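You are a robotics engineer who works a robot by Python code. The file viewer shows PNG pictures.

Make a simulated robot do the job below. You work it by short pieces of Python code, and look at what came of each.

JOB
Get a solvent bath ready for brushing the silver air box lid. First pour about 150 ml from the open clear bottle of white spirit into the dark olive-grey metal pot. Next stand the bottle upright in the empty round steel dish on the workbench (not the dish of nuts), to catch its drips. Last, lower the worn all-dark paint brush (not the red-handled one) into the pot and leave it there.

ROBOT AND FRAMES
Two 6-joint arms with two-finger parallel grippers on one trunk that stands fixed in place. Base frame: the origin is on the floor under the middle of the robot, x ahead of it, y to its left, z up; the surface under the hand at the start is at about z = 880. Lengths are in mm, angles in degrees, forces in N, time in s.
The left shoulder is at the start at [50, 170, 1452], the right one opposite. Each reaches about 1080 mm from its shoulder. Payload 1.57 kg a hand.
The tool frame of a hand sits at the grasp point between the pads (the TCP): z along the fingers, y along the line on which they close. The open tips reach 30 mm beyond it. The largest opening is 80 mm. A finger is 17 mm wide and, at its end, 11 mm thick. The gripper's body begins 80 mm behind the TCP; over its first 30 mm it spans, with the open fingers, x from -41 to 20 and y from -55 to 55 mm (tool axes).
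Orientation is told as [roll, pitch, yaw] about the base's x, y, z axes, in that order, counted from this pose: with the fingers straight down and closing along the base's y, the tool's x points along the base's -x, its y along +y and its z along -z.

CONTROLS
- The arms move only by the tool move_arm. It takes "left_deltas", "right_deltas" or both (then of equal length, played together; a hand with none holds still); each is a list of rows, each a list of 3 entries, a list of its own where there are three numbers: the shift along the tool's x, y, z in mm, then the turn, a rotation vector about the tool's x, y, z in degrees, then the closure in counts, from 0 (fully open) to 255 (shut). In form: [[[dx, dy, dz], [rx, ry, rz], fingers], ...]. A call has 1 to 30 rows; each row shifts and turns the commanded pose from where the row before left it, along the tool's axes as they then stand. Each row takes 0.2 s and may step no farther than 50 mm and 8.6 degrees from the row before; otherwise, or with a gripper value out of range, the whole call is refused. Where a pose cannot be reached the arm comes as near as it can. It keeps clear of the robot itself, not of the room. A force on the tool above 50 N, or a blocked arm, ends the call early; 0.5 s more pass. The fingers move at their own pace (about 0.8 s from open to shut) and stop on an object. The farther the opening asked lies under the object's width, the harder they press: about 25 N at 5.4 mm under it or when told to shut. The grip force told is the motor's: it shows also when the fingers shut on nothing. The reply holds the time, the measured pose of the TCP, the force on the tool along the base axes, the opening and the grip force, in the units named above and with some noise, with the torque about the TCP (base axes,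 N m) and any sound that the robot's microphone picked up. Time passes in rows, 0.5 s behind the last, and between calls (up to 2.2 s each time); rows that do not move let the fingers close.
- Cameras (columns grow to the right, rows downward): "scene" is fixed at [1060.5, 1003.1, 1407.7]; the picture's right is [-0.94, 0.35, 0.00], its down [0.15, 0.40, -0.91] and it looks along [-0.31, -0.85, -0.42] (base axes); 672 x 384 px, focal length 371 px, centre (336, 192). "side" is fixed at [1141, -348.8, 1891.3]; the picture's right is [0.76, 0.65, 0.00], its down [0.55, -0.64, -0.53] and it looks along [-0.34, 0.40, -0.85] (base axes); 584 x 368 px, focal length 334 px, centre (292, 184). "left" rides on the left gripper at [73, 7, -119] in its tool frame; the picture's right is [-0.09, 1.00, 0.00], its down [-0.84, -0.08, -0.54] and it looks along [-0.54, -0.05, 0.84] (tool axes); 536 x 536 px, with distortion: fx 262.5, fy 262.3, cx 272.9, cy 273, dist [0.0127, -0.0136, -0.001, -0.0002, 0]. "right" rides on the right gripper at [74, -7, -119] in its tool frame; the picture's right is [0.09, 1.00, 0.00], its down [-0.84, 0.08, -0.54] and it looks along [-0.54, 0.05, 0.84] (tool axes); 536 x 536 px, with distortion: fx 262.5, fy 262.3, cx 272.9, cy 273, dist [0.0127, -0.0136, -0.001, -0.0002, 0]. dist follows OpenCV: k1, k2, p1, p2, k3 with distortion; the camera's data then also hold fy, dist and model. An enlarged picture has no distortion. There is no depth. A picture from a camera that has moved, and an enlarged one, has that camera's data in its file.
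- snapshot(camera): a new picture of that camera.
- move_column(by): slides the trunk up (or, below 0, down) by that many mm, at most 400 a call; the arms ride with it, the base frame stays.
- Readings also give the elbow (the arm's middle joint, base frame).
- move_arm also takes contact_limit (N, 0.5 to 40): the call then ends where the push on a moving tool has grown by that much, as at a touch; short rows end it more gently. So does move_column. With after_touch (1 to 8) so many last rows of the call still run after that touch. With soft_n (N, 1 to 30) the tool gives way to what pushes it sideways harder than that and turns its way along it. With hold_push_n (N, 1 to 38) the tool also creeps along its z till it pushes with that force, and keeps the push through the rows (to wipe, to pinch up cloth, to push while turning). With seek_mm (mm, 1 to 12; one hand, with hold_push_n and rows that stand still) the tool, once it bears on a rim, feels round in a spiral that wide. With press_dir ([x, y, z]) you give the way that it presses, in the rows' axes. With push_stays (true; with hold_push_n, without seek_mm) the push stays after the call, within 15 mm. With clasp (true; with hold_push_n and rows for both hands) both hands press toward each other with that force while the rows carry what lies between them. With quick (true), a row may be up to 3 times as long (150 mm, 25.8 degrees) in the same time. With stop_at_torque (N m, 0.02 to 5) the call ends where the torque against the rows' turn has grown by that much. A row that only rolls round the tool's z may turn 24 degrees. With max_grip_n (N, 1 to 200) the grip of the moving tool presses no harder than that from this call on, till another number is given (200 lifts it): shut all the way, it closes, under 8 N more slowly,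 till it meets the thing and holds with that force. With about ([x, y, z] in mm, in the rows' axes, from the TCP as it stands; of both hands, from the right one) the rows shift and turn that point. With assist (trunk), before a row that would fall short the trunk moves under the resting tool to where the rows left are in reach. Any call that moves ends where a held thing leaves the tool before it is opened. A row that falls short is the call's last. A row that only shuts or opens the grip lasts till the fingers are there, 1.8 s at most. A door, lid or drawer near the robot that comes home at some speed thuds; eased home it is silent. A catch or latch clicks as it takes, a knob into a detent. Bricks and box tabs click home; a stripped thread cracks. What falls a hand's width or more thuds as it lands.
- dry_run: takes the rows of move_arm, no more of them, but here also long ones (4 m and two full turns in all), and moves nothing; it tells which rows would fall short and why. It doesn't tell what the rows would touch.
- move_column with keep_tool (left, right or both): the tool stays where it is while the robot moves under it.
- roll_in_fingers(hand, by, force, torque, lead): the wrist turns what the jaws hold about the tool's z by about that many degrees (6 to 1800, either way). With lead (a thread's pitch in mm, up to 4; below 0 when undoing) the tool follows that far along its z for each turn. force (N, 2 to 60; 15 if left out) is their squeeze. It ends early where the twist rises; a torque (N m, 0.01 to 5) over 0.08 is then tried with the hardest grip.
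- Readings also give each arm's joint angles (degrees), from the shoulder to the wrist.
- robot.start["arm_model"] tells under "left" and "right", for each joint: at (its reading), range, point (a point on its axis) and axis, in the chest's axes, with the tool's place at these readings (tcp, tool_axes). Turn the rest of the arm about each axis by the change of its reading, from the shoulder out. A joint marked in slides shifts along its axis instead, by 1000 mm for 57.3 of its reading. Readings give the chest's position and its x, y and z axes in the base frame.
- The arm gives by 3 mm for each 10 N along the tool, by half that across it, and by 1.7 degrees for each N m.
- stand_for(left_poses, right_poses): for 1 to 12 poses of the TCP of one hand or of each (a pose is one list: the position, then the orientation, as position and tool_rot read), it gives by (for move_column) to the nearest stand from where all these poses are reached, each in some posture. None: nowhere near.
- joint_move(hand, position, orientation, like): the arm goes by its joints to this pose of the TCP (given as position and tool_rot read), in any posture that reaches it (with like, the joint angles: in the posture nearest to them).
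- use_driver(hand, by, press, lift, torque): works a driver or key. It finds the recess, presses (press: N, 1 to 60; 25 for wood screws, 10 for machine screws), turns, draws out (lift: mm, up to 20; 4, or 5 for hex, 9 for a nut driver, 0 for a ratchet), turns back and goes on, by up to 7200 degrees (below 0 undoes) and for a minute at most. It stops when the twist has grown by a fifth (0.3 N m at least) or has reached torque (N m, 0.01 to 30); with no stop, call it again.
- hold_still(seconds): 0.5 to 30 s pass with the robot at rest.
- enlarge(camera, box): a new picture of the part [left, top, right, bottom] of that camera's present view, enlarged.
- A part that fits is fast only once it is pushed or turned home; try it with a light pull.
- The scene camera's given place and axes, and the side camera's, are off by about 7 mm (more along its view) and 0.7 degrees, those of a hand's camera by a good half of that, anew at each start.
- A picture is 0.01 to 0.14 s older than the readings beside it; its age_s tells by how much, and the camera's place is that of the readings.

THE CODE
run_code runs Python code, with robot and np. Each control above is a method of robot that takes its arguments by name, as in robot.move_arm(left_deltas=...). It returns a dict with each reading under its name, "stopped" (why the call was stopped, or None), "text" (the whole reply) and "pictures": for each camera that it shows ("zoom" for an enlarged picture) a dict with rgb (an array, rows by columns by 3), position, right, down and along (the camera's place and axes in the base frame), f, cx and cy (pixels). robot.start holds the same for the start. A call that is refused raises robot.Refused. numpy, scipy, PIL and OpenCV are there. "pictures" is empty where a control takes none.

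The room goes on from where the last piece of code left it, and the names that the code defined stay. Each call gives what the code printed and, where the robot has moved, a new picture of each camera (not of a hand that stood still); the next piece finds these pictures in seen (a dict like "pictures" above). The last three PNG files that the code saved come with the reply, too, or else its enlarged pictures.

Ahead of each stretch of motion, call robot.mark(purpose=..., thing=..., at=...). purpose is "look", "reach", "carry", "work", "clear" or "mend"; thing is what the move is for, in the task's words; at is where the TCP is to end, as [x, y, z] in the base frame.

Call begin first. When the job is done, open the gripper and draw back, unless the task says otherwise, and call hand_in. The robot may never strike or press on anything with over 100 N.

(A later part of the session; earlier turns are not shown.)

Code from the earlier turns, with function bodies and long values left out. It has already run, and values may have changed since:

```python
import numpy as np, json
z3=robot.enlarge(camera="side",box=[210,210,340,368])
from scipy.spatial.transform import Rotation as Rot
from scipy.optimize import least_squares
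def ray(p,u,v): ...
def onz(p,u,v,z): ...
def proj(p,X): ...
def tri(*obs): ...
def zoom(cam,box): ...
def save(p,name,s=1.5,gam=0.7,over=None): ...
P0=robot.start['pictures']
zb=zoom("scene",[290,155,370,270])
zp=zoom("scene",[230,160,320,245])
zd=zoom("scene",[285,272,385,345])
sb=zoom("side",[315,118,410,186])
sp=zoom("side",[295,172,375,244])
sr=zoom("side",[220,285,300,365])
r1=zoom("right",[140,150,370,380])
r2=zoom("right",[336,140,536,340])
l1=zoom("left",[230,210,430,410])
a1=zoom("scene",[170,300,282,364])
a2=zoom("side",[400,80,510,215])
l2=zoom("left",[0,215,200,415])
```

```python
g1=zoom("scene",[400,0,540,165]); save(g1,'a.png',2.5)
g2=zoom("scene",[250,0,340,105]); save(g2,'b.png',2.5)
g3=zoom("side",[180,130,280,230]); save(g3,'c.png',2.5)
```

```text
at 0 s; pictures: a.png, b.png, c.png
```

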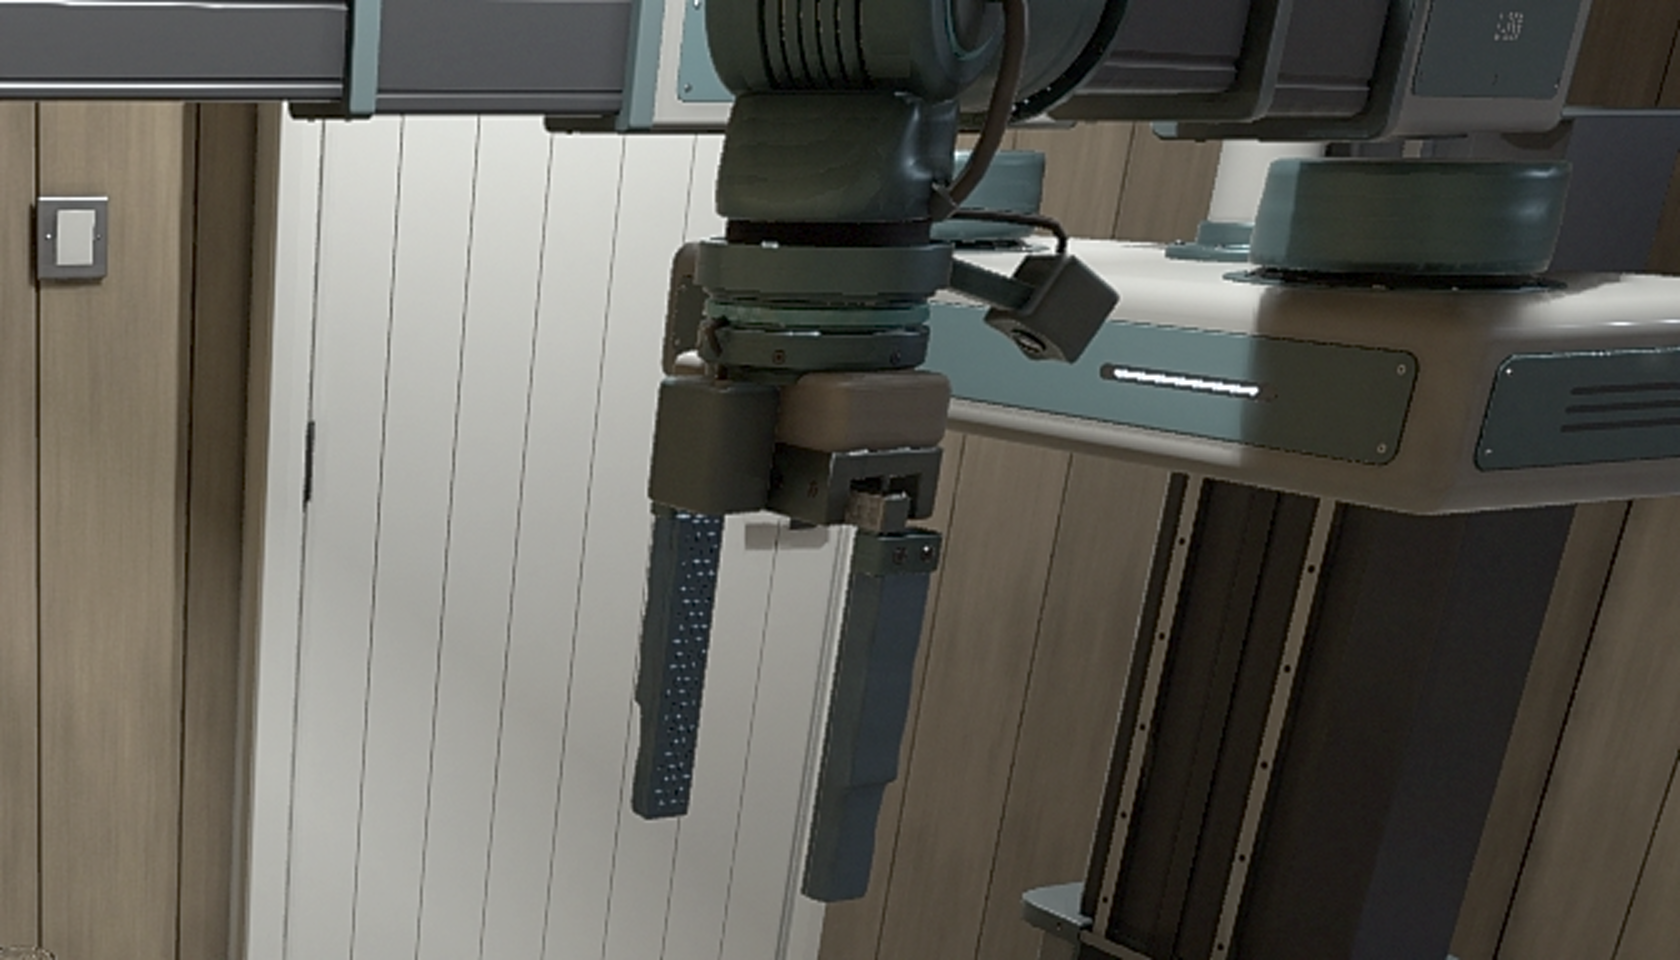

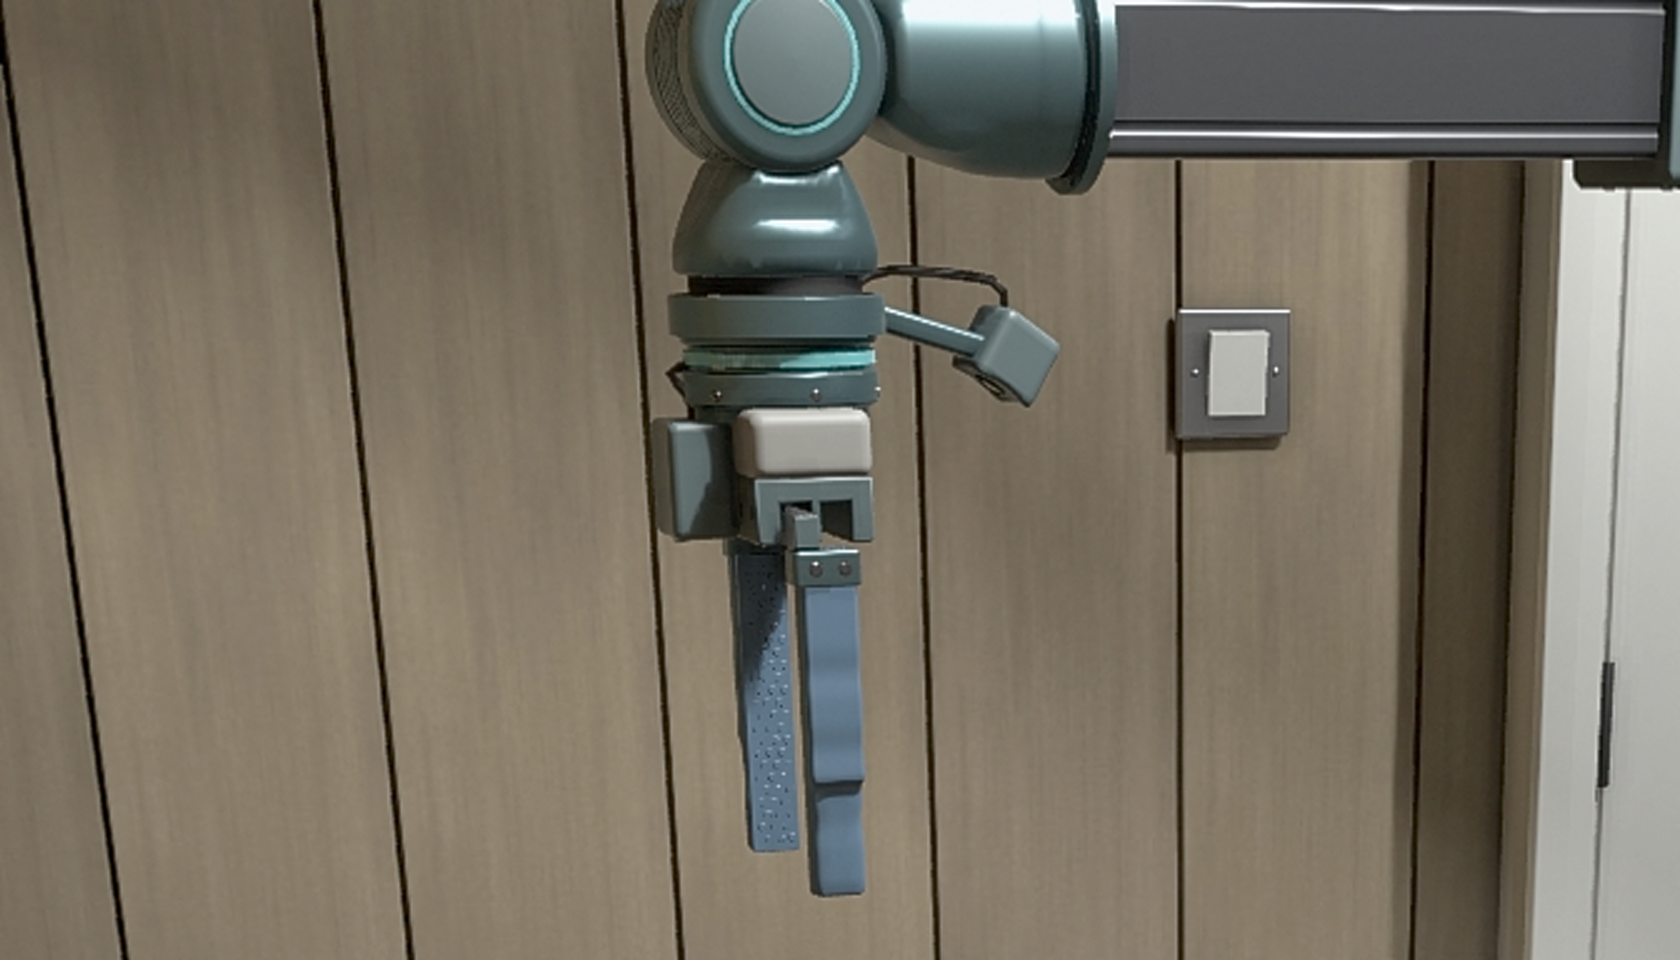

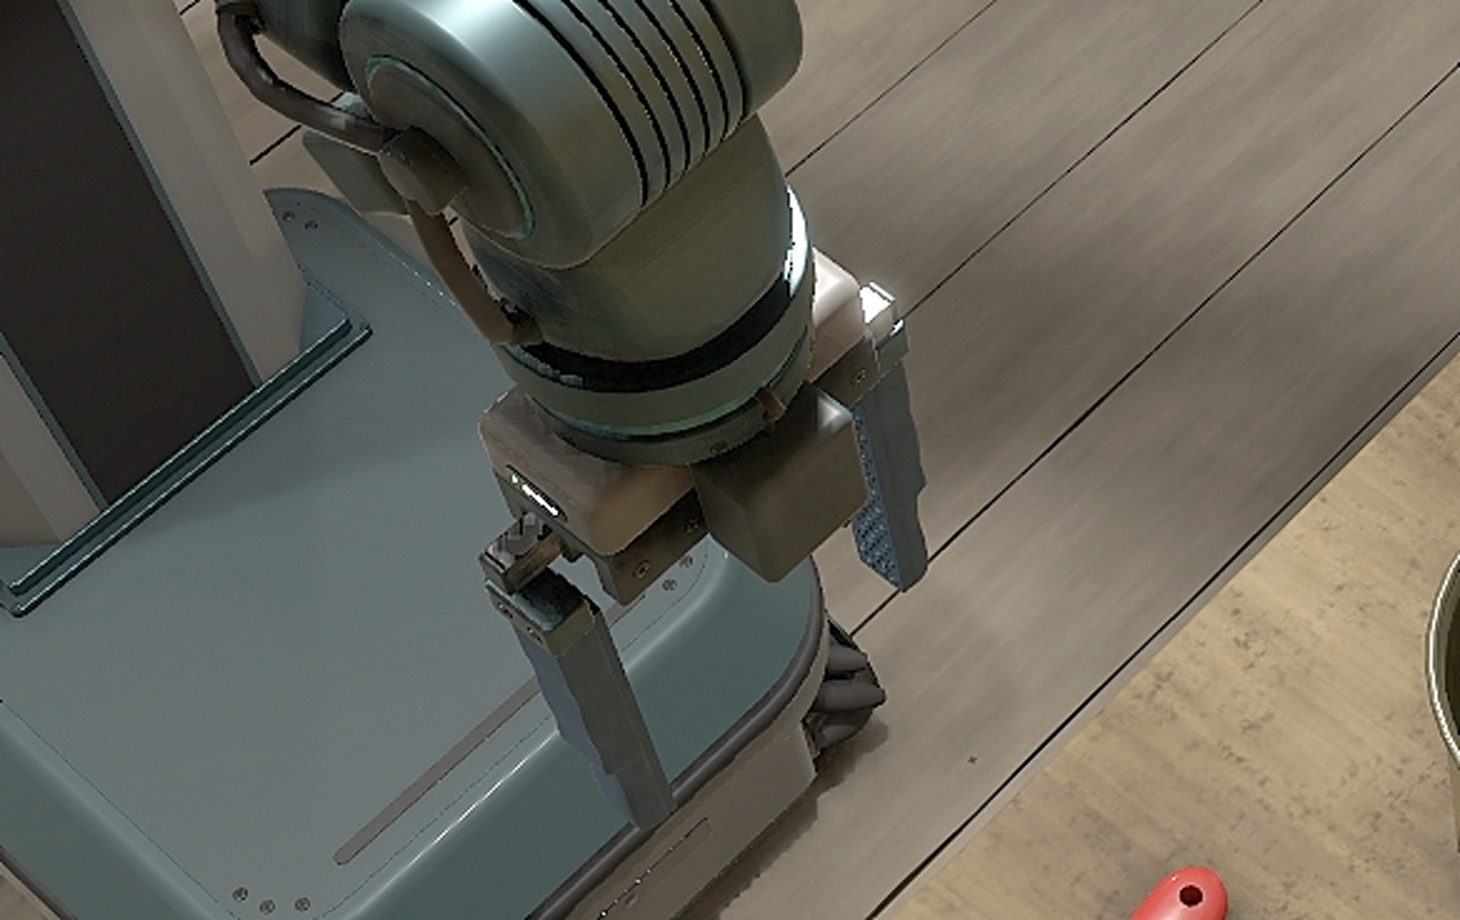

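```python
z3p=z3['pictures']['zoom']
cams=['scene','side','left','right']
def corr(p,c):
    q=dict(p); R=Rot.from_rotvec(np.radians(c[3:])).as_matrix()
    q['position']=p['position']+c[:3]
    for k in('right','down','along'): q[k]=R@p[k]
    return q
def U(u,v,s): return (u/s,v/s)
known=[('scene',g1,U(667,817,2.5),[632.4,431.3,1200.4]),('scene',g2,U(777,852,2.5),[789.4,-185.3,1200.6]),
 ('side',g3,U(881.5,573.5,2.5),[789.4,-105.3,1200.6]),
 ('right',r1,U(276,396,2),[789.4,-185.3,1200.6]),('right',r1,U(911.5,447,2),[789.4,-105.3,1200.6]),
 ('left',l1,U(587,127,2),[632.4,511.3,1200.4])]
pts={'cap':[('scene',a1,U(391,215,1.5)),('side',a2,U(445,555,2)),('left',l1,U(284,782,2)),('right',r2,U(937,992,2))],
 'hole':[('right',r1,U(947,128,2)),('left',l2,U(260,316,2)),('side',sp,U(22,565,2)),('scene',zp,U(890,359,2))],
 'btip':[('side',sr,U(317,119,2)),('right',r1,U(214,162,2))],
 'btop':[('scene',zb,U(666,68,2)),('side',sb,U(393,94,2))],
 'corner':[('scene',zb,U(416,26,2)),('side',z3p,(25,246)),('right',P0['right'],(65,89))],
 'rivet':[('side',sr,U(659,394,2)),('right',r1,U(262,508,2))],
 'switch':[('side',sr,U(1021,612,2)),('right',r1,U(318,778,2))],
}
pts.pop('switch')
circ={'pot':[('scene',zp,[(344,235),(400,160),(500,118),(660,101),(800,120),(880,158),(900,195),(860,252),(760,296),(620,318),(480,309),(380,278)]),
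             ('side',sp,[(290,300),(310,215),(380,128),(470,84),(560,74),(680,100),(790,186),(845,320),(815,440),(720,523),(590,556),(450,526),(340,440)]),
             ('right',r2,[(240,672),(330,577),(450,510),(590,486),(720,514),(790,600),(800,690),(765,780),(680,868),(560,935)]),
             ('left',l2,[(630,636),(530,594),(420,573),(320,590),(258,650),(265,720),(330,795),(420,848)])],
      'dish':[('scene',zd,[(254,380),(290,260),(400,150),(530,95),(660,80),(850,110),(1000,200),(1081,360),(1030,515),(870,622),(660,659),(460,620),(320,532)]),
              ('side',sb,[(610,205),(640,125),(720,76),(800,62),(920,88),(1010,160),(1044,250),(1010,335),(930,382),(850,393),(740,370),(650,302)]),
              ('left',l1,[(177,420),(205,335),(290,270),(380,251),(480,275),(550,335),(573,400),(545,485),(460,553),(365,573),(260,548),(195,482)])]}
X0={k:tri(*[(p,*uv) for c,p,uv in v])[0] for k,v in pts.items()}
for k,v in pts.items(): print(k,tri(*[(p,*uv) for c,p,uv in v]))
def unpack(x):
    C={c:x[6*i:6*i+6] for i,c in enumerate(cams)}; i=24
    X={}
    for k in pts: X[k]=x[i:i+3]; i+=3
    Q={}
    for k in circ: Q[k]=x[i:i+4]; i+=4
    return C,X,Q
def perp(p,uv,X):
    o,d=ray(p,*uv); e=X-o; e=e-d*(e@d); return e
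def res(x):
    C,X,Q=unpack(x); r=[]
    for c in cams:
        s=(4.5,0.45) if c in('scene','side') else (2.5,0.27)
        r+=list(C[c][:3]/s[0])+list(C[c][3:]/s[1])
    for c,p,uv,K in known: r+=list(perp(corr(p,C[c]),uv,np.array(K))/1.0)
    for k,v in pts.items():
        for c,p,uv in v: r+=list(perp(corr(p,C[c]),uv,X[k])/(0.7 if k!='corner' else 2))
    for k,v in circ.items():
        for c,p,L in v:
            q=corr(p,C[c])
            for u,w in L:
                Y=onz(q,u/2,w/2,Q[k][2]); r.append((np.linalg.norm(Y[:2]-Q[k][:2])-Q[k][3])/1.2)
    return np.array(r)
x0=np.concatenate([np.zeros(24)]+[X0[k] for k in pts]+[[830,110,1020,80],[770,460,915,65]])
S=least_squares(res,x0); C,X,Q=unpack(S.x)
print(S.cost,len(S.fun)); print(C);print(X);print(Q)
```

```text
cap (array([1097.71,  445.98,  898.52]), [5.638977841027325, 7.138098262534676, 7.3747650358196335, 1.8400161130046282])
hole (array([810.39, -25.17, 886.95]), [2.379997537177653, 3.3707546177268877, 6.111587371994595, 6.3919860889944164])
btip (array([ 851.19, -291.7 ,  873.91]), [2.250306727419471, 2.2503067274195243])
btop (array([ 811.71,  279.28, 1113.11]), [3.5610175820421026, 3.5610175820419077])
corner (array([ 725.22, -460.29,  866.73]), [5.469491188263303, 6.308116834957727, 4.559151529524268])
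rivet (array([ 993.12, -280.34,  888.02]), [1.1154043933866846, 1.115404393386547])
34.64742772942827 173
{'scene': array([ 2.27, 12.41,  3.36, -0.34,  0.1 ,  0.29]), 'side': array([ 3.28,  2.35,  4.61,  0.26,  0.53, -0.2 ]), 'left': array([ 2.77, -0.83,  0.84, -0.16,  0.07, -0.39]), 'right': array([ 4.01,  1.11, -5.67,  0.38,  0.06,  0.22])}
{'cap': array([1097.33,  447.61,  901.98]), 'hole': array([809.66, -21.91, 895.3 ]), 'btip': array([ 848.32, -282.5 ,  888.28]), 'btop': array([ 812.98,  286.07, 1121.68]), 'corner': array([ 728.9 , -447.97,  880.86]), 'rivet': array([ 987.99, -272.08,  895.81])}
{'pot': array([ 918.33,  103.25, 1022.21,   80.71]), 'dish': array([876.91, 497.8 , 922.5 ,  74.3 ])}
at 0 s; pictures: none, as the robot has not moved
```

```python
def cz(p,c): return corr(p,C[c])
# bottle silhouettes
def sil(p,u,v,cxy):
    o,d=ray(p,u/2,v/2); t=((np.array(cxy)-o[:2])@d[:2])/(d[:2]@d[:2]); Y=o+t*d
    n=np.array([-d[1],d[0]]);n/=np.linalg.norm(n)
    return round(float((Y[:2]-cxy)@n),1),round(float(Y[2]),1)
bc=np.array([813,286.])
for u,v in [(560,340),(778,340),(562,450),(777,450),(566,620),(775,620),(623,75),(710,75),(615,130),(719,130),(627,160),(705,160),(600,210),(735,210),(575,255),(762,255),(563,290),(773,290)]: print('scene',u,v,sil(cz(zb,'scene'),u,v,bc))
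for u,v in [(219,350),(470,370),(207,450),(450,460),(195,550),(430,545),(343,90),(443,98),(323,140),(446,150)]: print('side',u,v,sil(cz(sb,'side'),u,v,bc))
for rows,kw in [([[[0,0,100],[0,0,0],0]],{}),([[[0,0,30],[0,0,0],0]],{})]:
    r=robot.dry_run(left_deltas=rows); print(r['text'])
r=robot.dry_run(left_deltas=[[[0,0,100],[0,0,0],0]],right_deltas=[[[0,0,100],[0,0,0],0]]); print(r['text']); print(r.keys())
```

```text
scene 560 340 (37.7, 1021.8)
scene 778 340 (-38.3, 1021.1)
scene 562 450 (38.1, 978.1)
scene 777 450 (-38.4, 977.2)
scene 566 620 (38.5, 906.7)
scene 775 620 (-38.4, 905.7)
scene 623 75 (14.3, 1119.4)
scene 710 75 (-14.6, 1119.1)
scene 615 130 (17.3, 1099.8)
scene 719 130 (-17.6, 1099.5)
scene 627 160 (13.4, 1088.8)
scene 705 160 (-12.9, 1088.5)
scene 600 210 (22.9, 1070.6)
scene 735 210 (-23.1, 1070.2)
scene 575 255 (31.7, 1054.1)
scene 762 255 (-32.4, 1053.5)
scene 563 290 (36.2, 1041.1)
scene 773 290 (-36.3, 1040.3)
side 219 350 (38.3, 996.4)
side 470 370 (-39.0, 1008.2)
side 207 450 (37.6, 943.8)
side 450 460 (-39.5, 961.6)
side 195 550 (36.7, 887.0)
side 430 545 (-39.7, 914.4)
side 343 90 (14.1, 1120.3)
side 443 98 (-14.0, 1123.8)
side 323 140 (17.3, 1098.4)
side 446 150 (-17.8, 1102.9)
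left hand would fall short: row 1 (row 1: the arm can't take that pose from this posture; short by 99.0 mm and 0.0 degrees; the last pose is in reach with the trunk moved by -100.0 mm; with assist the robot looks for a place from which the rows are in reach)
left hand would fall short: row 1 (row 1: the arm can't take that pose from this posture; short by 29.0 mm and 0.0 degrees; no clear posture reaches the last pose from here; with assist the robot looks for a place from which the rows are in reach)
left hand would fall short: row 1 (row 1: the arm can't take that pose from this posture; short by 99.0 mm and 0.0 degrees; the last pose is in reach with the trunk moved by -100.0 mm; with assist the robot looks for a place from which the rows are in reach)
right hand would fall short: row 1 (row 1: the arm can't take that pose from this posture; short by 99.0 mm and 0.0 degrees; the last pose is in reach with the trunk moved by -100.0 mm; with assist the robot looks for a place from which the rows are in reach)
dict_keys(['stopped', 'text', 'left hand would fall short', 'right hand would fall short', 'pictures'])
at 0 s; pictures: scene, side
```

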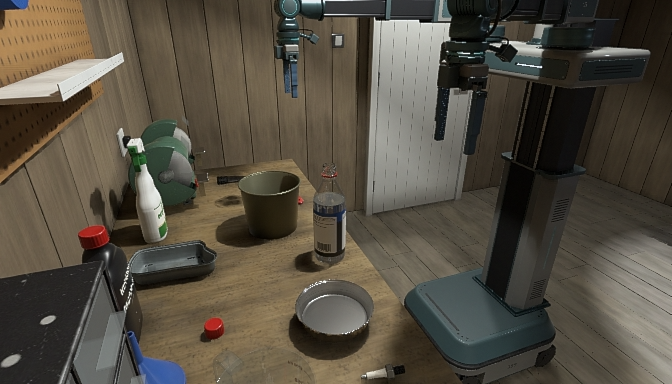

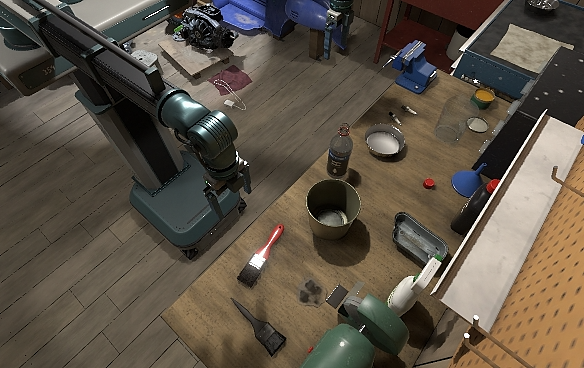

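```python
zt=zoom("scene",[300,158,360,222]); save(zt,'a.png',2.5)
zu=zoom("scene",[300,210,360,274]); save(zu,'b.png',2.5)
print(zt['f'],zu['f'])
```

```text
2223.4 2223.4
at 0 s; pictures: a.png, b.png
```

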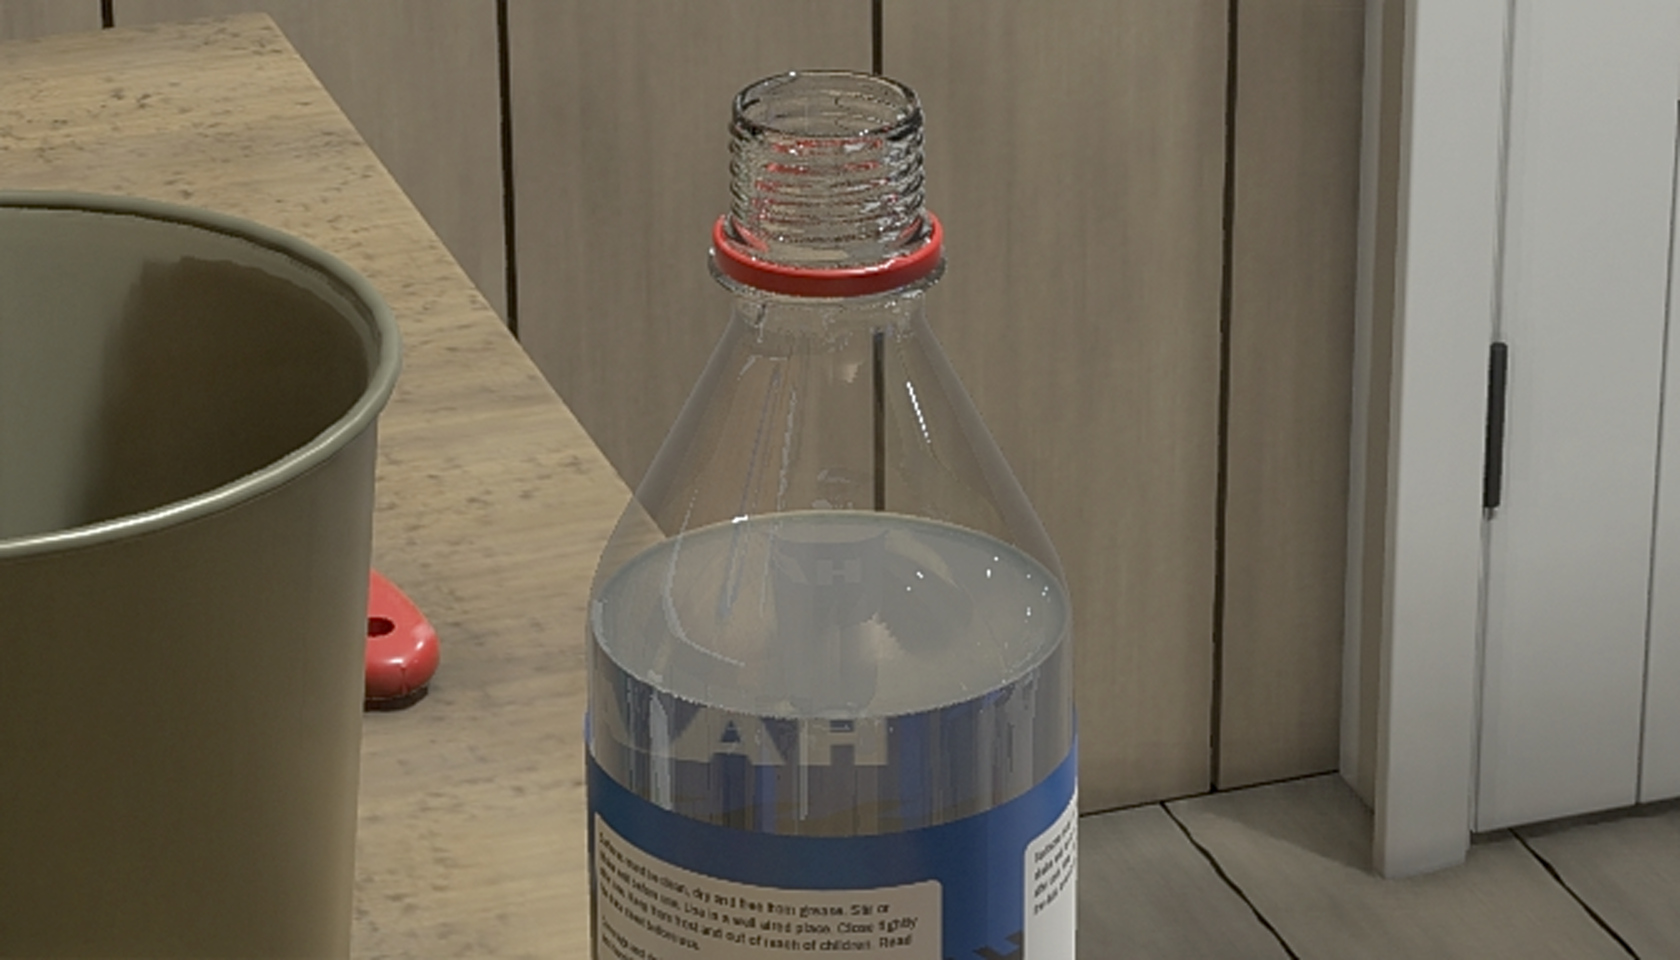

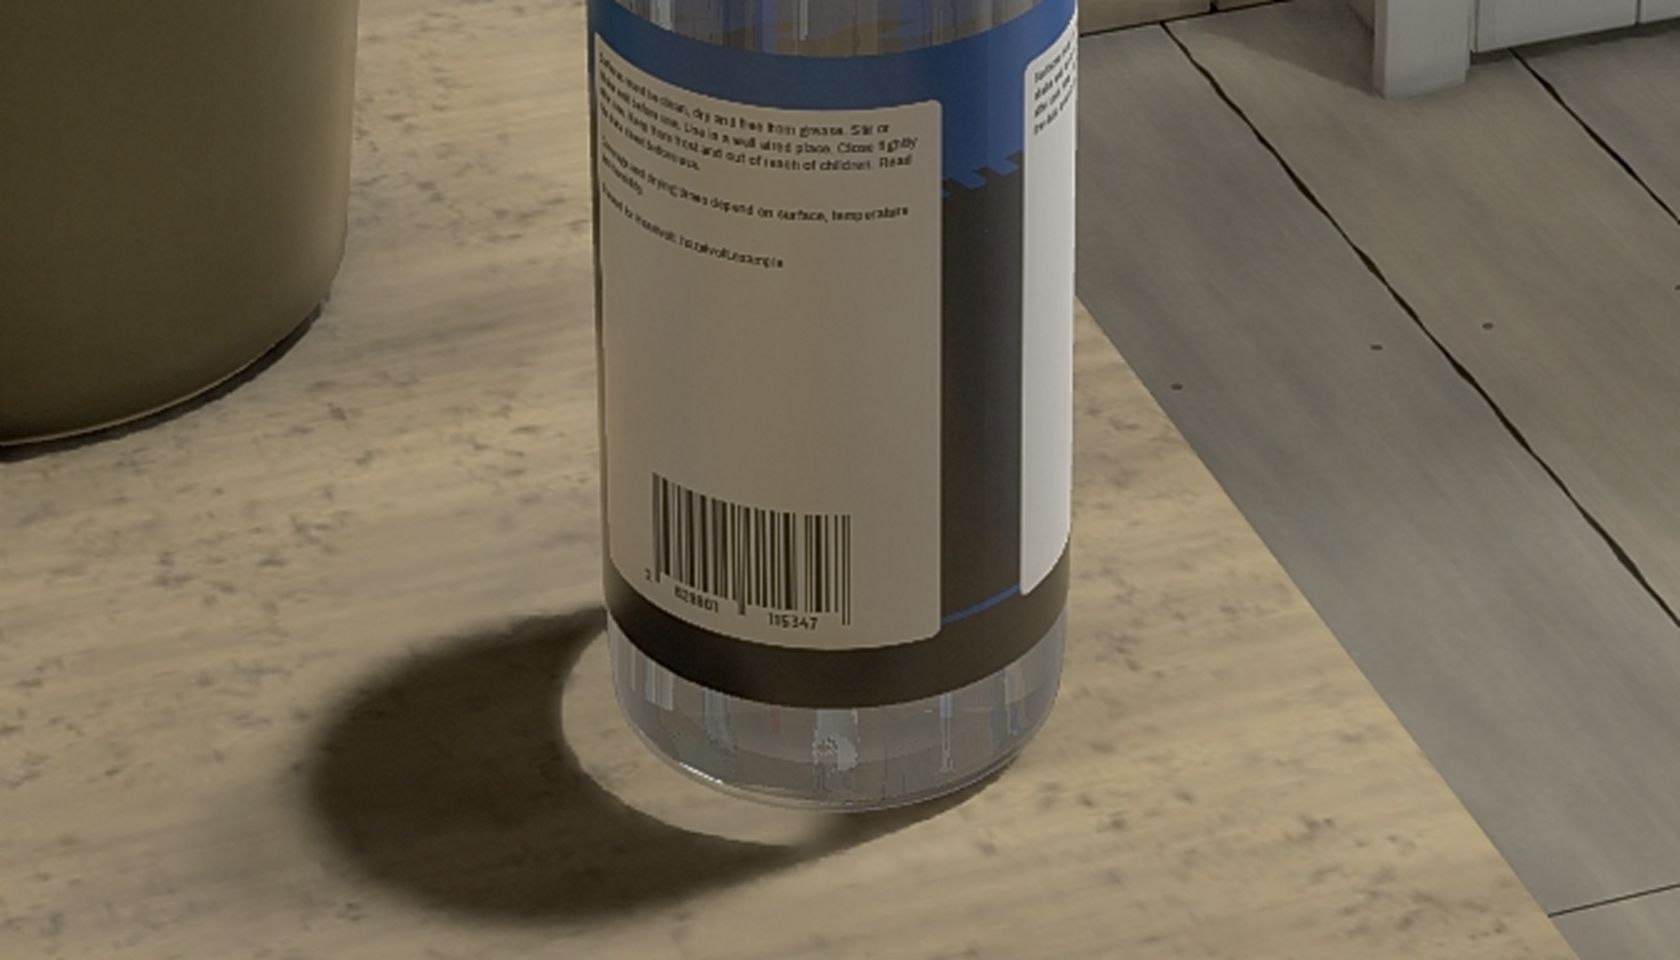

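```python
q=cz(zt,'scene'); qu=cz(zu,'scene')
def fitcirc(p,L,s,z):
    Y=np.array([onz(p,u/s,v/s,z)[:2] for u,v in L])
    r=least_squares(lambda x:np.linalg.norm(Y-x[:2],axis=1)-x[2],[*Y.mean(0),30]); return r.x,np.abs(r.fun).max()
Ls=[(592,620),(620,568),(700,528),(830,511),(950,527),(1030,562),(1068,612),(1035,670),(950,703),(830,717),(700,697),(625,662)]
for z in(1036,1038,1040,1042): print('level',z,fitcirc(q,Ls,2.5,z))
Lm=[(734,105),(770,77),(828,69),(885,77),(921,105),(885,132),(828,141),(770,132)]
for z in(1119,1121,1123): print('mouth',z,fitcirc(q,Lm,2.5,z))
Ll=[(586,750),(620,789),(700,821),(830,837),(950,823),(1040,786),(1077,740)]
for z in(1010,1014,1018): print('labeltop',z,fitcirc(q,Ll,2.5,z))
Ll2=[(607,605),(640,656),(720,694),(840,709),(960,690),(1040,645),(1066,600)]
for z in(903,907,911): print('labelbot',z,fitcirc(qu,Ll2,2.5,z))
Lb=[(625,718),(680,772),(760,803),(850,811),(940,797),(1010,765),(1050,715)]
for z in(880,883,886): print('base',z,fitcirc(qu,Lb,2.5,z))
silL=[(738,305),(720,345),(690,400),(660,456),(630,510),(603,562),(590,605),(586,660),(586,720)]
silR=[(922,305),(945,350),(975,403),(1005,458),(1035,512),(1060,562),(1072,605),(1075,660),(1077,720)]
for z in range(1095,1010,-5):
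    print(z,[round(min(np.linalg.norm(onz(q,u/2.5,v/2.5,z)[:2]-bc) for u,v in [tuple(np.array(a)*(1-t)+np.array(b)*t) for a,b in zip(L[:-1],L[1:]) for t in np.linspace(0,1,8)]),1) for L in(silL,silR)])
```

```text
level 1036 (array([810.79, 279.64,  36.62]), np.float64(1.0220226376696075))
level 1038 (array([812.13, 283.57,  36.43]), np.float64(1.0165726496760925))
level 1040 (array([813.48, 287.49,  36.23]), np.float64(1.0111226614268247))
level 1042 (array([814.82, 291.41,  36.04]), np.float64(1.0056726733017953))
mouth 1119 (array([810.06, 277.87,  14.56]), np.float64(0.8349240251299008))
mouth 1121 (array([811.79, 282.92,  14.46]), np.float64(0.8292064442315503))
mouth 1123 (array([813.52, 287.97,  14.36]), np.float64(0.8234888634158253))
labeltop 1010 (array([806.5 , 266.41,  39.98]), np.float64(0.3210859037885214))
labeltop 1014 (array([809.05, 273.88,  39.58]), np.float64(0.31788349116143166))
labeltop 1018 (array([811.61, 281.35,  39.19]), np.float64(0.31468107883183194))
labelbot 903 (array([812.88, 285.18,  38.49]), np.float64(0.46396526189820975))
labelbot 907 (array([814.85, 290.93,  38.19]), np.float64(0.4603123877786359))
labelbot 911 (array([816.82, 296.68,  37.89]), np.float64(0.4566595135294307))
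base 880 (array([811.5 , 282.26,  36.54]), np.float64(0.32735104287492334))
base 883 (array([812.92, 286.4 ,  36.33]), np.float64(0.32550179351444797))
base 886 (array([814.34, 290.55,  36.13]), np.float64(0.3236525442173459))
1095 [np.float64(17.6), np.float64(18.3)]
1090 [np.float64(13.6), np.float64(14.1)]
1085 [np.float64(15.6), np.float64(16.2)]
1080 [np.float64(18.0), np.float64(18.5)]
1075 [np.float64(20.5), np.float64(21.1)]
1070 [np.float64(23.0), np.float64(23.6)]
1065 [np.float64(25.5), np.float64(26.1)]
1060 [np.float64(28.1), np.float64(28.6)]
1055 [np.float64(30.7), np.float64(31.1)]
1050 [np.float64(33.2), np.float64(33.4)]
1045 [np.float64(35.5), np.float64(35.7)]
1040 [np.float64(37.0), np.float64(37.0)]
1035 [np.float64(37.5), np.float64(37.4)]
1030 [np.float64(37.9), np.float64(37.7)]
1025 [np.float64(38.0), np.float64(37.9)]
1020 [np.float64(38.3), np.float64(38.1)]
1015 [np.float64(40.3), np.float64(39.8)]
at 0 s; pictures: none, as the robot has not moved
```

```python
Hh=np.array([1,4,10,145,155,160,165,170,210,242.]); Ro=np.array([33,36.5,38.2,38.2,37.5,36.9,35.3,33,13.3,13.3])
def rin(h,w=0.7): return np.interp(h,Hh,Ro)-w
hs=np.arange(1.25,242,0.5)
def vol(theta,level,w=0.7):
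    # level: height of the surface over the base centre (world vertical)
    t=np.radians(theta); r=rin(hs,w)
    if theta<1e-6: return (np.pi*r**2*np.clip((level-hs)/0.5+0.5,0,1)).sum()*0.5/1000
    a=np.clip((level-hs*np.cos(t))/np.sin(t)/r,-1,1)
    return (r**2*(np.pi-np.arccos(a)+a*np.sqrt(1-a*a))).sum()*0.5/1000
def cap(theta,head=0,w=0.7):
    t=np.radians(theta); return vol(theta,242*np.cos(t)-rin(242,w)*np.sin(t)+head,w)
V0=vol(0,159.5); print('V0',V0,'total',vol(0,242))
for th in range(56,86,2): print(th,[round(V0-cap(th,h)) for h in(0,2,4,6)])
for L in (125,126,127): print(L,V0-vol(0,L))

# kinematics
def RZ(a): return Rot.from_euler('z',a,degrees=True).as_matrix()
R0=np.diag([-1.,1,-1])
def toR(rpy): return Rot.from_euler('xyz',rpy,degrees=True).as_matrix()@R0
def torpy(R): return Rot.from_matrix(R@R0.T).as_euler('xyz',degrees=True)
AM=robot.start['arm_model']
def fk(hand,j,chest):
    m=AM[hand]; p=np.array(m['tcp']); R=np.array(m['tool_axes']).T
    for i in range(6,-1,-1):
        d=j[i]-m['at'][i]; ax=np.array(m['axis'][i]); 
        if np.linalg.norm(ax)<0.5: continue
        ax=ax/np.linalg.norm(ax)
        if m['slides'][i]: p=p+ax*d*1000/57.3
        else:
            Q_=Rot.from_rotvec(ax*np.radians(d)).as_matrix(); o=np.array(m['point'][i]); p=o+Q_@(p-o); R=Q_@R
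    A=np.array(robot.start['chest axes']).T
    return np.array(chest)+A@p, A@R
ch=np.array(robot.start['chest position'])
print(fk('left',AM['left']['at'],ch))
for j4,j5,j6 in [(90,-33,0),(-90,-33,0),(90,33,0),(-90,33,0),(90,33,90),(-90,33,90),(90,33,-90),(-90,33,-90),(90,-33,90),(-90,-33,90),(90,-33,-90),(-90,-33,-90)]:
    p,R=fk('left',[-3.6,0,5,5,j4,j5,j6],ch); print(j4,j5,j6,p,'z',R[:,2],'x',R[:,0])
```

```text
V0 694.8965107876602 total 817.5873538096565
56 [-113, -115, -117, -118]
58 [-111, -114, -116, -118]
60 [-108, -112, -115, -117]
62 [-103, -108, -113, -117]
64 [-96, -103, -109, -114]
66 [-86, -95, -102, -109]
68 [-74, -84, -93, -101]
70 [-59, -71, -81, -91]
72 [-40, -54, -66, -78]
74 [-15, -31, -46, -60]
76 [17, -2, -20, -37]
78 [62, 38, 16, -4]
80 [120, 93, 67, 42]
82 [187, 158, 130, 102]
84 [257, 228, 199, 170]
125 150.58195313112094
126 146.16408846201034
127 141.74622379289963
(array([ 629.97,  470.19, 1233.02]), array([[-1.,  0.,  0.],
       [-0.,  1.,  0.],
       [-0.,  0., -1.]]))
90 -33 0 [ 800.46    2.94 1453.17] z [ 0.8 -0.6  0. ] x [-0.6 -0.8  0. ]
-90 -33 0 [ 815.5   242.22 1453.01] z [0.87 0.49 0.  ] x [-0.49  0.87 -0.  ]
90 33 0 [ 815.48  242.11 1453.15] z [ 0.87  0.49 -0.  ] x [ 0.49 -0.87  0.  ]
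-90 33 0 [ 800.46    3.05 1453.03] z [ 0.8 -0.6  0. ] x [ 0.6  0.8 -0. ]
90 33 90 [ 815.44  242.19 1453.08] z [ 0.87  0.49 -0.  ] x [-0.  0.  1.]
-90 33 90 [ 800.41    2.98 1453.1 ] z [ 0.8 -0.6  0. ] x [-0. -0. -1.]
90 33 -90 [ 815.52  242.05 1453.06] z [ 0.87  0.49 -0.  ] x [ 0. -0. -1.]
-90 33 -90 [ 800.5     3.1  1453.12] z [ 0.8 -0.6  0. ] x [0. 0. 1.]
90 -33 90 [ 800.51    3.01 1453.1 ] z [ 0.8 -0.6  0. ] x [0. 0. 1.]
-90 -33 90 [ 815.54  242.14 1453.08] z [0.87 0.49 0.  ] x [ 0. -0. -1.]
90 -33 -90 [ 800.42    2.89 1453.08] z [ 0.8 -0.6  0. ] x [-0. -0. -1.]
-90 -33 -90 [ 815.46  242.28 1453.1 ] z [0.87 0.49 0.  ] x [-0.  0.  1.]
at 0 s; pictures: none, as the robot has not moved
```

```python
qs=cz(sr,'side')
for n,(u,v) in dict(tip=(317,119),wideA=(424,271),wideB=(469,229),neckA=(497,338),neckB=(536,305),ferA=(540,476),ferB=(657,343),fer2A=(612,550),fer2B=(730,417),endA=(692,660),endB=(830,490)).items():
    print(n,onz(qs,u/2,v/2,889))
def RX(a): return Rot.from_euler('x',a,degrees=True).as_matrix()
def RY(a): return Rot.from_euler('y',a,degrees=True).as_matrix()
SH={'left':np.array([50.5,170.2]),'right':np.array([50.5,-169.8])}
def Rj(hand,h,j4,j5,j6):
    s=-1 if hand=='left' else 1
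    return RZ(h)@RX(s*j4)@RY(-(j5+90))@RZ(-s*j6)@R0
def ikw(hand,W,R,sgn=-1):
    d=np.array(W[:2])-SH[hand]; h=np.degrees(np.arctan2(d[1],d[0])); s=-1 if hand=='left' else 1
    M=RZ(-h)@R@R0.T; z=M@np.array([0,0,-1.])
    j5=sgn*np.degrees(np.arccos(np.clip(z[0],-1,1)))
    a=np.degrees(np.arctan2(-sgn*z[1],sgn*z[2]))
    N=RY(j5+90)@RX(-a)@M; b=np.degrees(np.arctan2(N[1,0],N[0,0]))
    return np.array([h,np.linalg.norm(d),s*a,j5,-s*b])
def pose(r,hand): return np.array(r[hand+'_position'],float),toR(r[hand+'_tool_rot'])
def rows_from(p,R,poses,grip):
    rows=[]
    for i,(p2,R2) in enumerate(poses):
        g=grip[i] if hasattr(grip,'__len__') else grip
        rows.append([[float(a) for a in R.T@(p2-p)],[float(a) for a in Rot.from_matrix(R.T@R2).as_rotvec(degrees=True)],int(g)]); p,R=p2,R2
    return rows
def ease(n,a=0.2):
    t=(np.arange(n*20)+0.5)/(n*20); v=np.minimum(1,np.minimum(t,1-t)/a); s=np.cumsum(v); return s[19::20]/s[-1]
def jpath(hand,p,R,p2xy,R2,n,a=0.2):
    W=p-220*R[:,2]; W2=np.array([*(np.array(p2xy[:2])-220*R2[:2,2]),W[2]])
    A=ikw(hand,W,R);B=ikw(hand,W2,R2); out=[]
    for s in ease(n,a):
        j=A+(B-A)*s; Rr=Rj(hand,j[0],*j[2:]); w=np.array([*(SH[hand]+j[1]*np.array([np.cos(np.radians(j[0])),np.sin(np.radians(j[0]))])),W[2]])
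        out.append((w+220*Rr[:,2],Rr))
    return out,A,B
def mx(rows): return max(np.linalg.norm(r[0]) for r in rows),max(np.linalg.norm(r[1]) for r in rows)
def Rside(psi,th=0):
    # fingers level, heading psi, camera on top, rolled th toward the right
    z=RZ(psi)@np.array([1.,0,0]); x=np.array([0,0,1.]); R=np.stack([x,np.cross(z,x),z],1)
    return R@RZ(th)
def Rtilt(psi,al): return RZ(psi)@RY(-al)@R0
print(Rside(0,80)[:,0])
pl,Rl=pose(robot.start,'left'); pr,Rr=pose(robot.start,'right')
PSI=-15; hd=RZ(PSI)@np.array([1.,0,0]); pre=np.array([813,286,0])-105*hd
Lp,A,B=jpath('left',pl,Rl,pre,Rside(PSI),28,0.15); print(A,B,Lp[-1][0])
Rp,A,B=jpath('right',pr,Rr,[640,-265],Rtilt(-4,45),28,0.15); print(A,B,Rp[-1][0])
lr=rows_from(pl,Rl,Lp,0); rr=rows_from(pr,Rr,Rp,120)
print(mx(lr),mx(rr)); print(np.array([p for p,R in Lp])[::3])
print(robot.dry_run(left_deltas=lr,right_deltas=rr)['text'])
```

```text
tip [ 848.66 -282.35  889.  ]
wideA [ 907.25 -292.8   889.  ]
wideB [ 909.13 -274.81  889.  ]
neckA [ 938.2  -292.09  889.  ]
neckB [ 940.67 -277.4   889.  ]
ferA [ 975.28 -311.62  889.  ]
ferB [ 976.6  -261.22  889.  ]
fer2A [1005.56 -312.31  889.  ]
fer2B [1007.74 -262.33  889.  ]
endA [1043.28 -318.42  889.  ]
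endB [1044.12 -257.94  889.  ]
[ 0.   -0.98  0.17]
[ 27.34 655.53  -0.05 -90.09 -27.34] [ 24.02 491.11  90.   -39.02  90.  ] [ 711.58  313.18 1450.4 ]
[  1.9  739.31   0.   -90.     1.9 ] [-10.99 442.43   6.94 -45.42  -9.84] [ 640.   -265.   1295.04]
(np.float64(16.02997647421367), np.float64(8.28225872582192)) (np.float64(9.853645553043787), np.float64(1.9349855925199488))
[[ 633.42  469.67 1230.41]
 [ 648.57  445.23 1232.65]
 [ 672.45  405.67 1245.2 ]
 [ 693.08  370.15 1267.78]
 [ 709.09  341.04 1298.35]
 [ 719.53  320.05 1334.22]
 [ 723.91  308.06 1372.25]
 [ 722.21  305.09 1409.16]
 [ 715.37  309.78 1440.13]
 [ 711.58  313.18 1450.4 ]]
every row is in reach
at 0 s; pictures: scene, side
```

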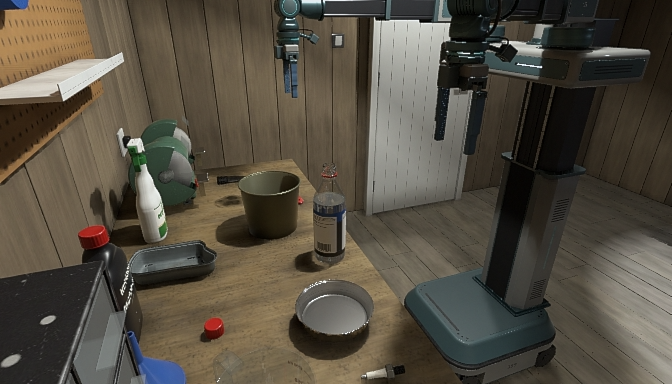

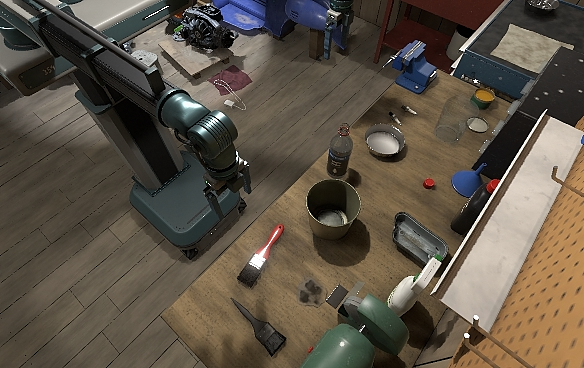

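```python
print('bench edge',onz(cz(P0['left'],'left'),272,212,880),onz(cz(P0['right'],'right'),272,111,880))
def show(r,hands=('left','right')):
    print('t',r.get('time'),'stopped',r['stopped'],'chest',r.get('chest position'))
    for h in hands: print(h,r[h+'_position'],r[h+'_tool_rot'],'F',r[h+'_force'],'T',r[h+'_wrist_torque'],'gap',r[h+'_finger_gap'],r[h+'_grasp_force'],r[h+'_joint angles'])
    for k in r:
        if 'sound' in k or 'hear' in k: print(k,r[k])
robot.mark(purpose="reach",thing="open clear bottle of white spirit",at=[712,313,975])
r=robot.move_arm(left_deltas=lr,right_deltas=rr); show(r)
if not r['stopped']:
    r=robot.move_column(by=-400); show(r)
print(r['text'])
```

```text
bench edge [726.23 456.83 880.  ] [ 728.84 -147.69  880.  ]
t 6.5 stopped None chest [1.3, -0.3, 1451.9]
left [709.8, 312.1, 1450.8] [-57.7, 89.7, 107.1] F [0.7, 0.5, 1.1] T [0.01, 0.02, 0.0] gap 80.0 0.1 [24.1, 0.0, 2.4, 2.6, 89.8, -39.3, 89.9]
right [640.1, -264.7, 1295.1] [-0.3, -44.6, -4.0] F [0.7, -0.3, -0.6] T [-0.01, 0.03, -0.02] gap 42.2 0.0 [10.8, 0.0, 0.4, 2.0, 6.3, -45.7, -9.2]
t 11.4 stopped None chest [0.7, 1.1, 1051.1]
left [709.1, 312.7, 1049.6] [-109.3, 89.7, 55.5] F [0.3, -0.5, -0.4] T [0.01, 0.02, 0.01] gap 80.0 0.0 [24.1, 0.0, 2.4, 2.7, 90.2, -39.2, 89.7]
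right [638.3, -264.7, 894.0] [0.0, -45.0, -4.2] F [-0.4, 0.1, -0.5] T [0.01, -0.02, 0.01] gap 42.2 0.0 [11.0, 0.0, 0.3, 2.0, 6.8, -45.5, -9.6]
time: 11.4
left_position: [709.1, 312.7, 1049.6]
left_tool_rot: [-109.3, 89.7, 55.5]
left_force: [0.3, -0.5, -0.4]
left_wrist_torque: [0.01, 0.02, 0.01]
left_finger_gap: 80.0
left_grasp_force: 0.0
left_joint angles: [24.1, 0.0, 2.4, 2.7, 90.2, -39.2, 89.7]
left_elbow: [403.7, 329.9, 1050.4]
right_position: [638.3, -264.7, 894.0]
right_tool_rot: [0.0, -45.0, -4.2]
right_force: [-0.4, 0.1, -0.5]
right_wrist_torque: [0.01, -0.02, 0.01]
right_finger_gap: 42.2
right_grasp_force: 0.0
right_joint angles: [11.0, 0.0, 0.3, 2.0, 6.8, -45.5, -9.6]
right_elbow: [383.2, -235.4, 1051.8]
trunk travel left (down, up): [-557.0, 413.0]
chest position: [0.7, 1.1, 1051.1]
chest axes: [[1.0, 0.0, -0.001], [0.0, 1.0, -0.0002], [0.001, 0.0002, 1.0]]
at 11 s; pictures: scene, right, left, side
```

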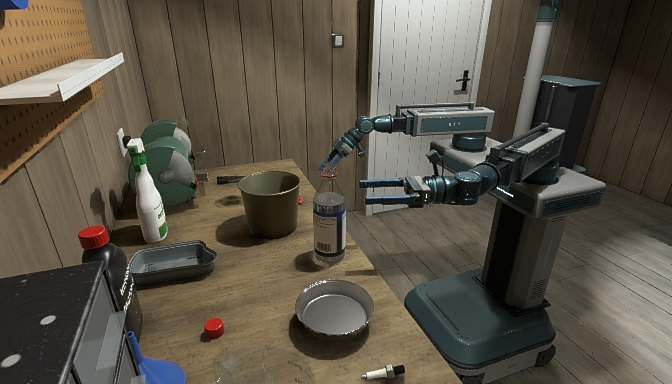

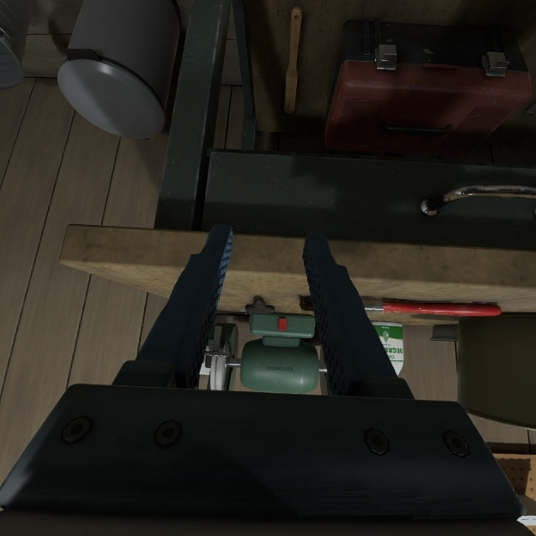

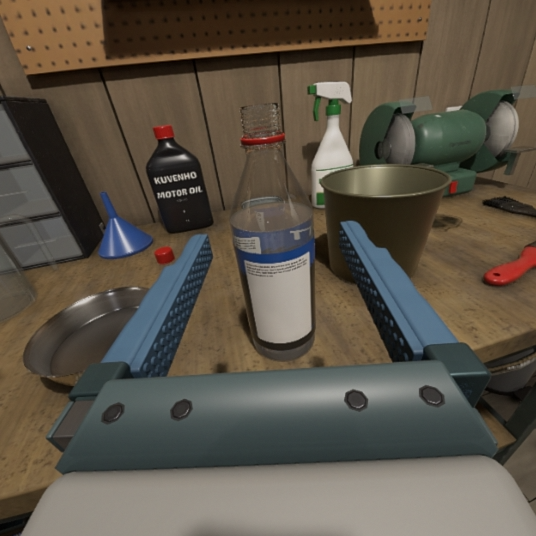

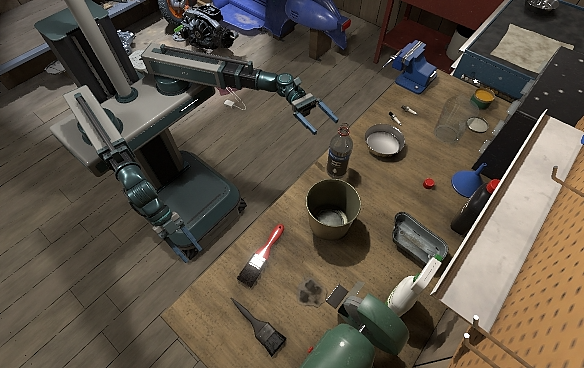

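```python
rA=r
hA=zoom("left",[130,85,420,375]); save(hA,'a.png',2.5)
hB=zoom("left",[180,190,380,390]); save(hB,'b.png',2.5)
hC=zoom("left",[40,40,500,500]); save(hC,'c.png',2.5)
for h in (hA,hB,hC): print(h['f'],h['cx'],h['cy'],h['position'],h['along'],h['right'])
p,R=pose(rA,'left'); print(R.T@(hA['position']-p),R.T@hA['right'],R.T@hA['down'],R.T@hA['along'])
```

```text
486.0 263.9 347.0 [ 593.   336.3 1124.9] [ 0.83 -0.17 -0.54] [-0.26 -0.96 -0.1 ]
703.8 248.8 222.2 [ 593.   336.3 1124.9] [ 0.83 -0.17 -0.54] [-0.26 -0.96 -0.1 ]
301.2 271.2 270.5 [ 593.   336.3 1124.9] [ 0.83 -0.17 -0.54] [-0.26 -0.96 -0.1 ]
[  75.54    7.29 -118.1 ] [-0.09  1.    0.  ] [-0.84 -0.08 -0.54] [-0.54 -0.05  0.84]
at 11 s; pictures: a.png, b.png, c.png
```

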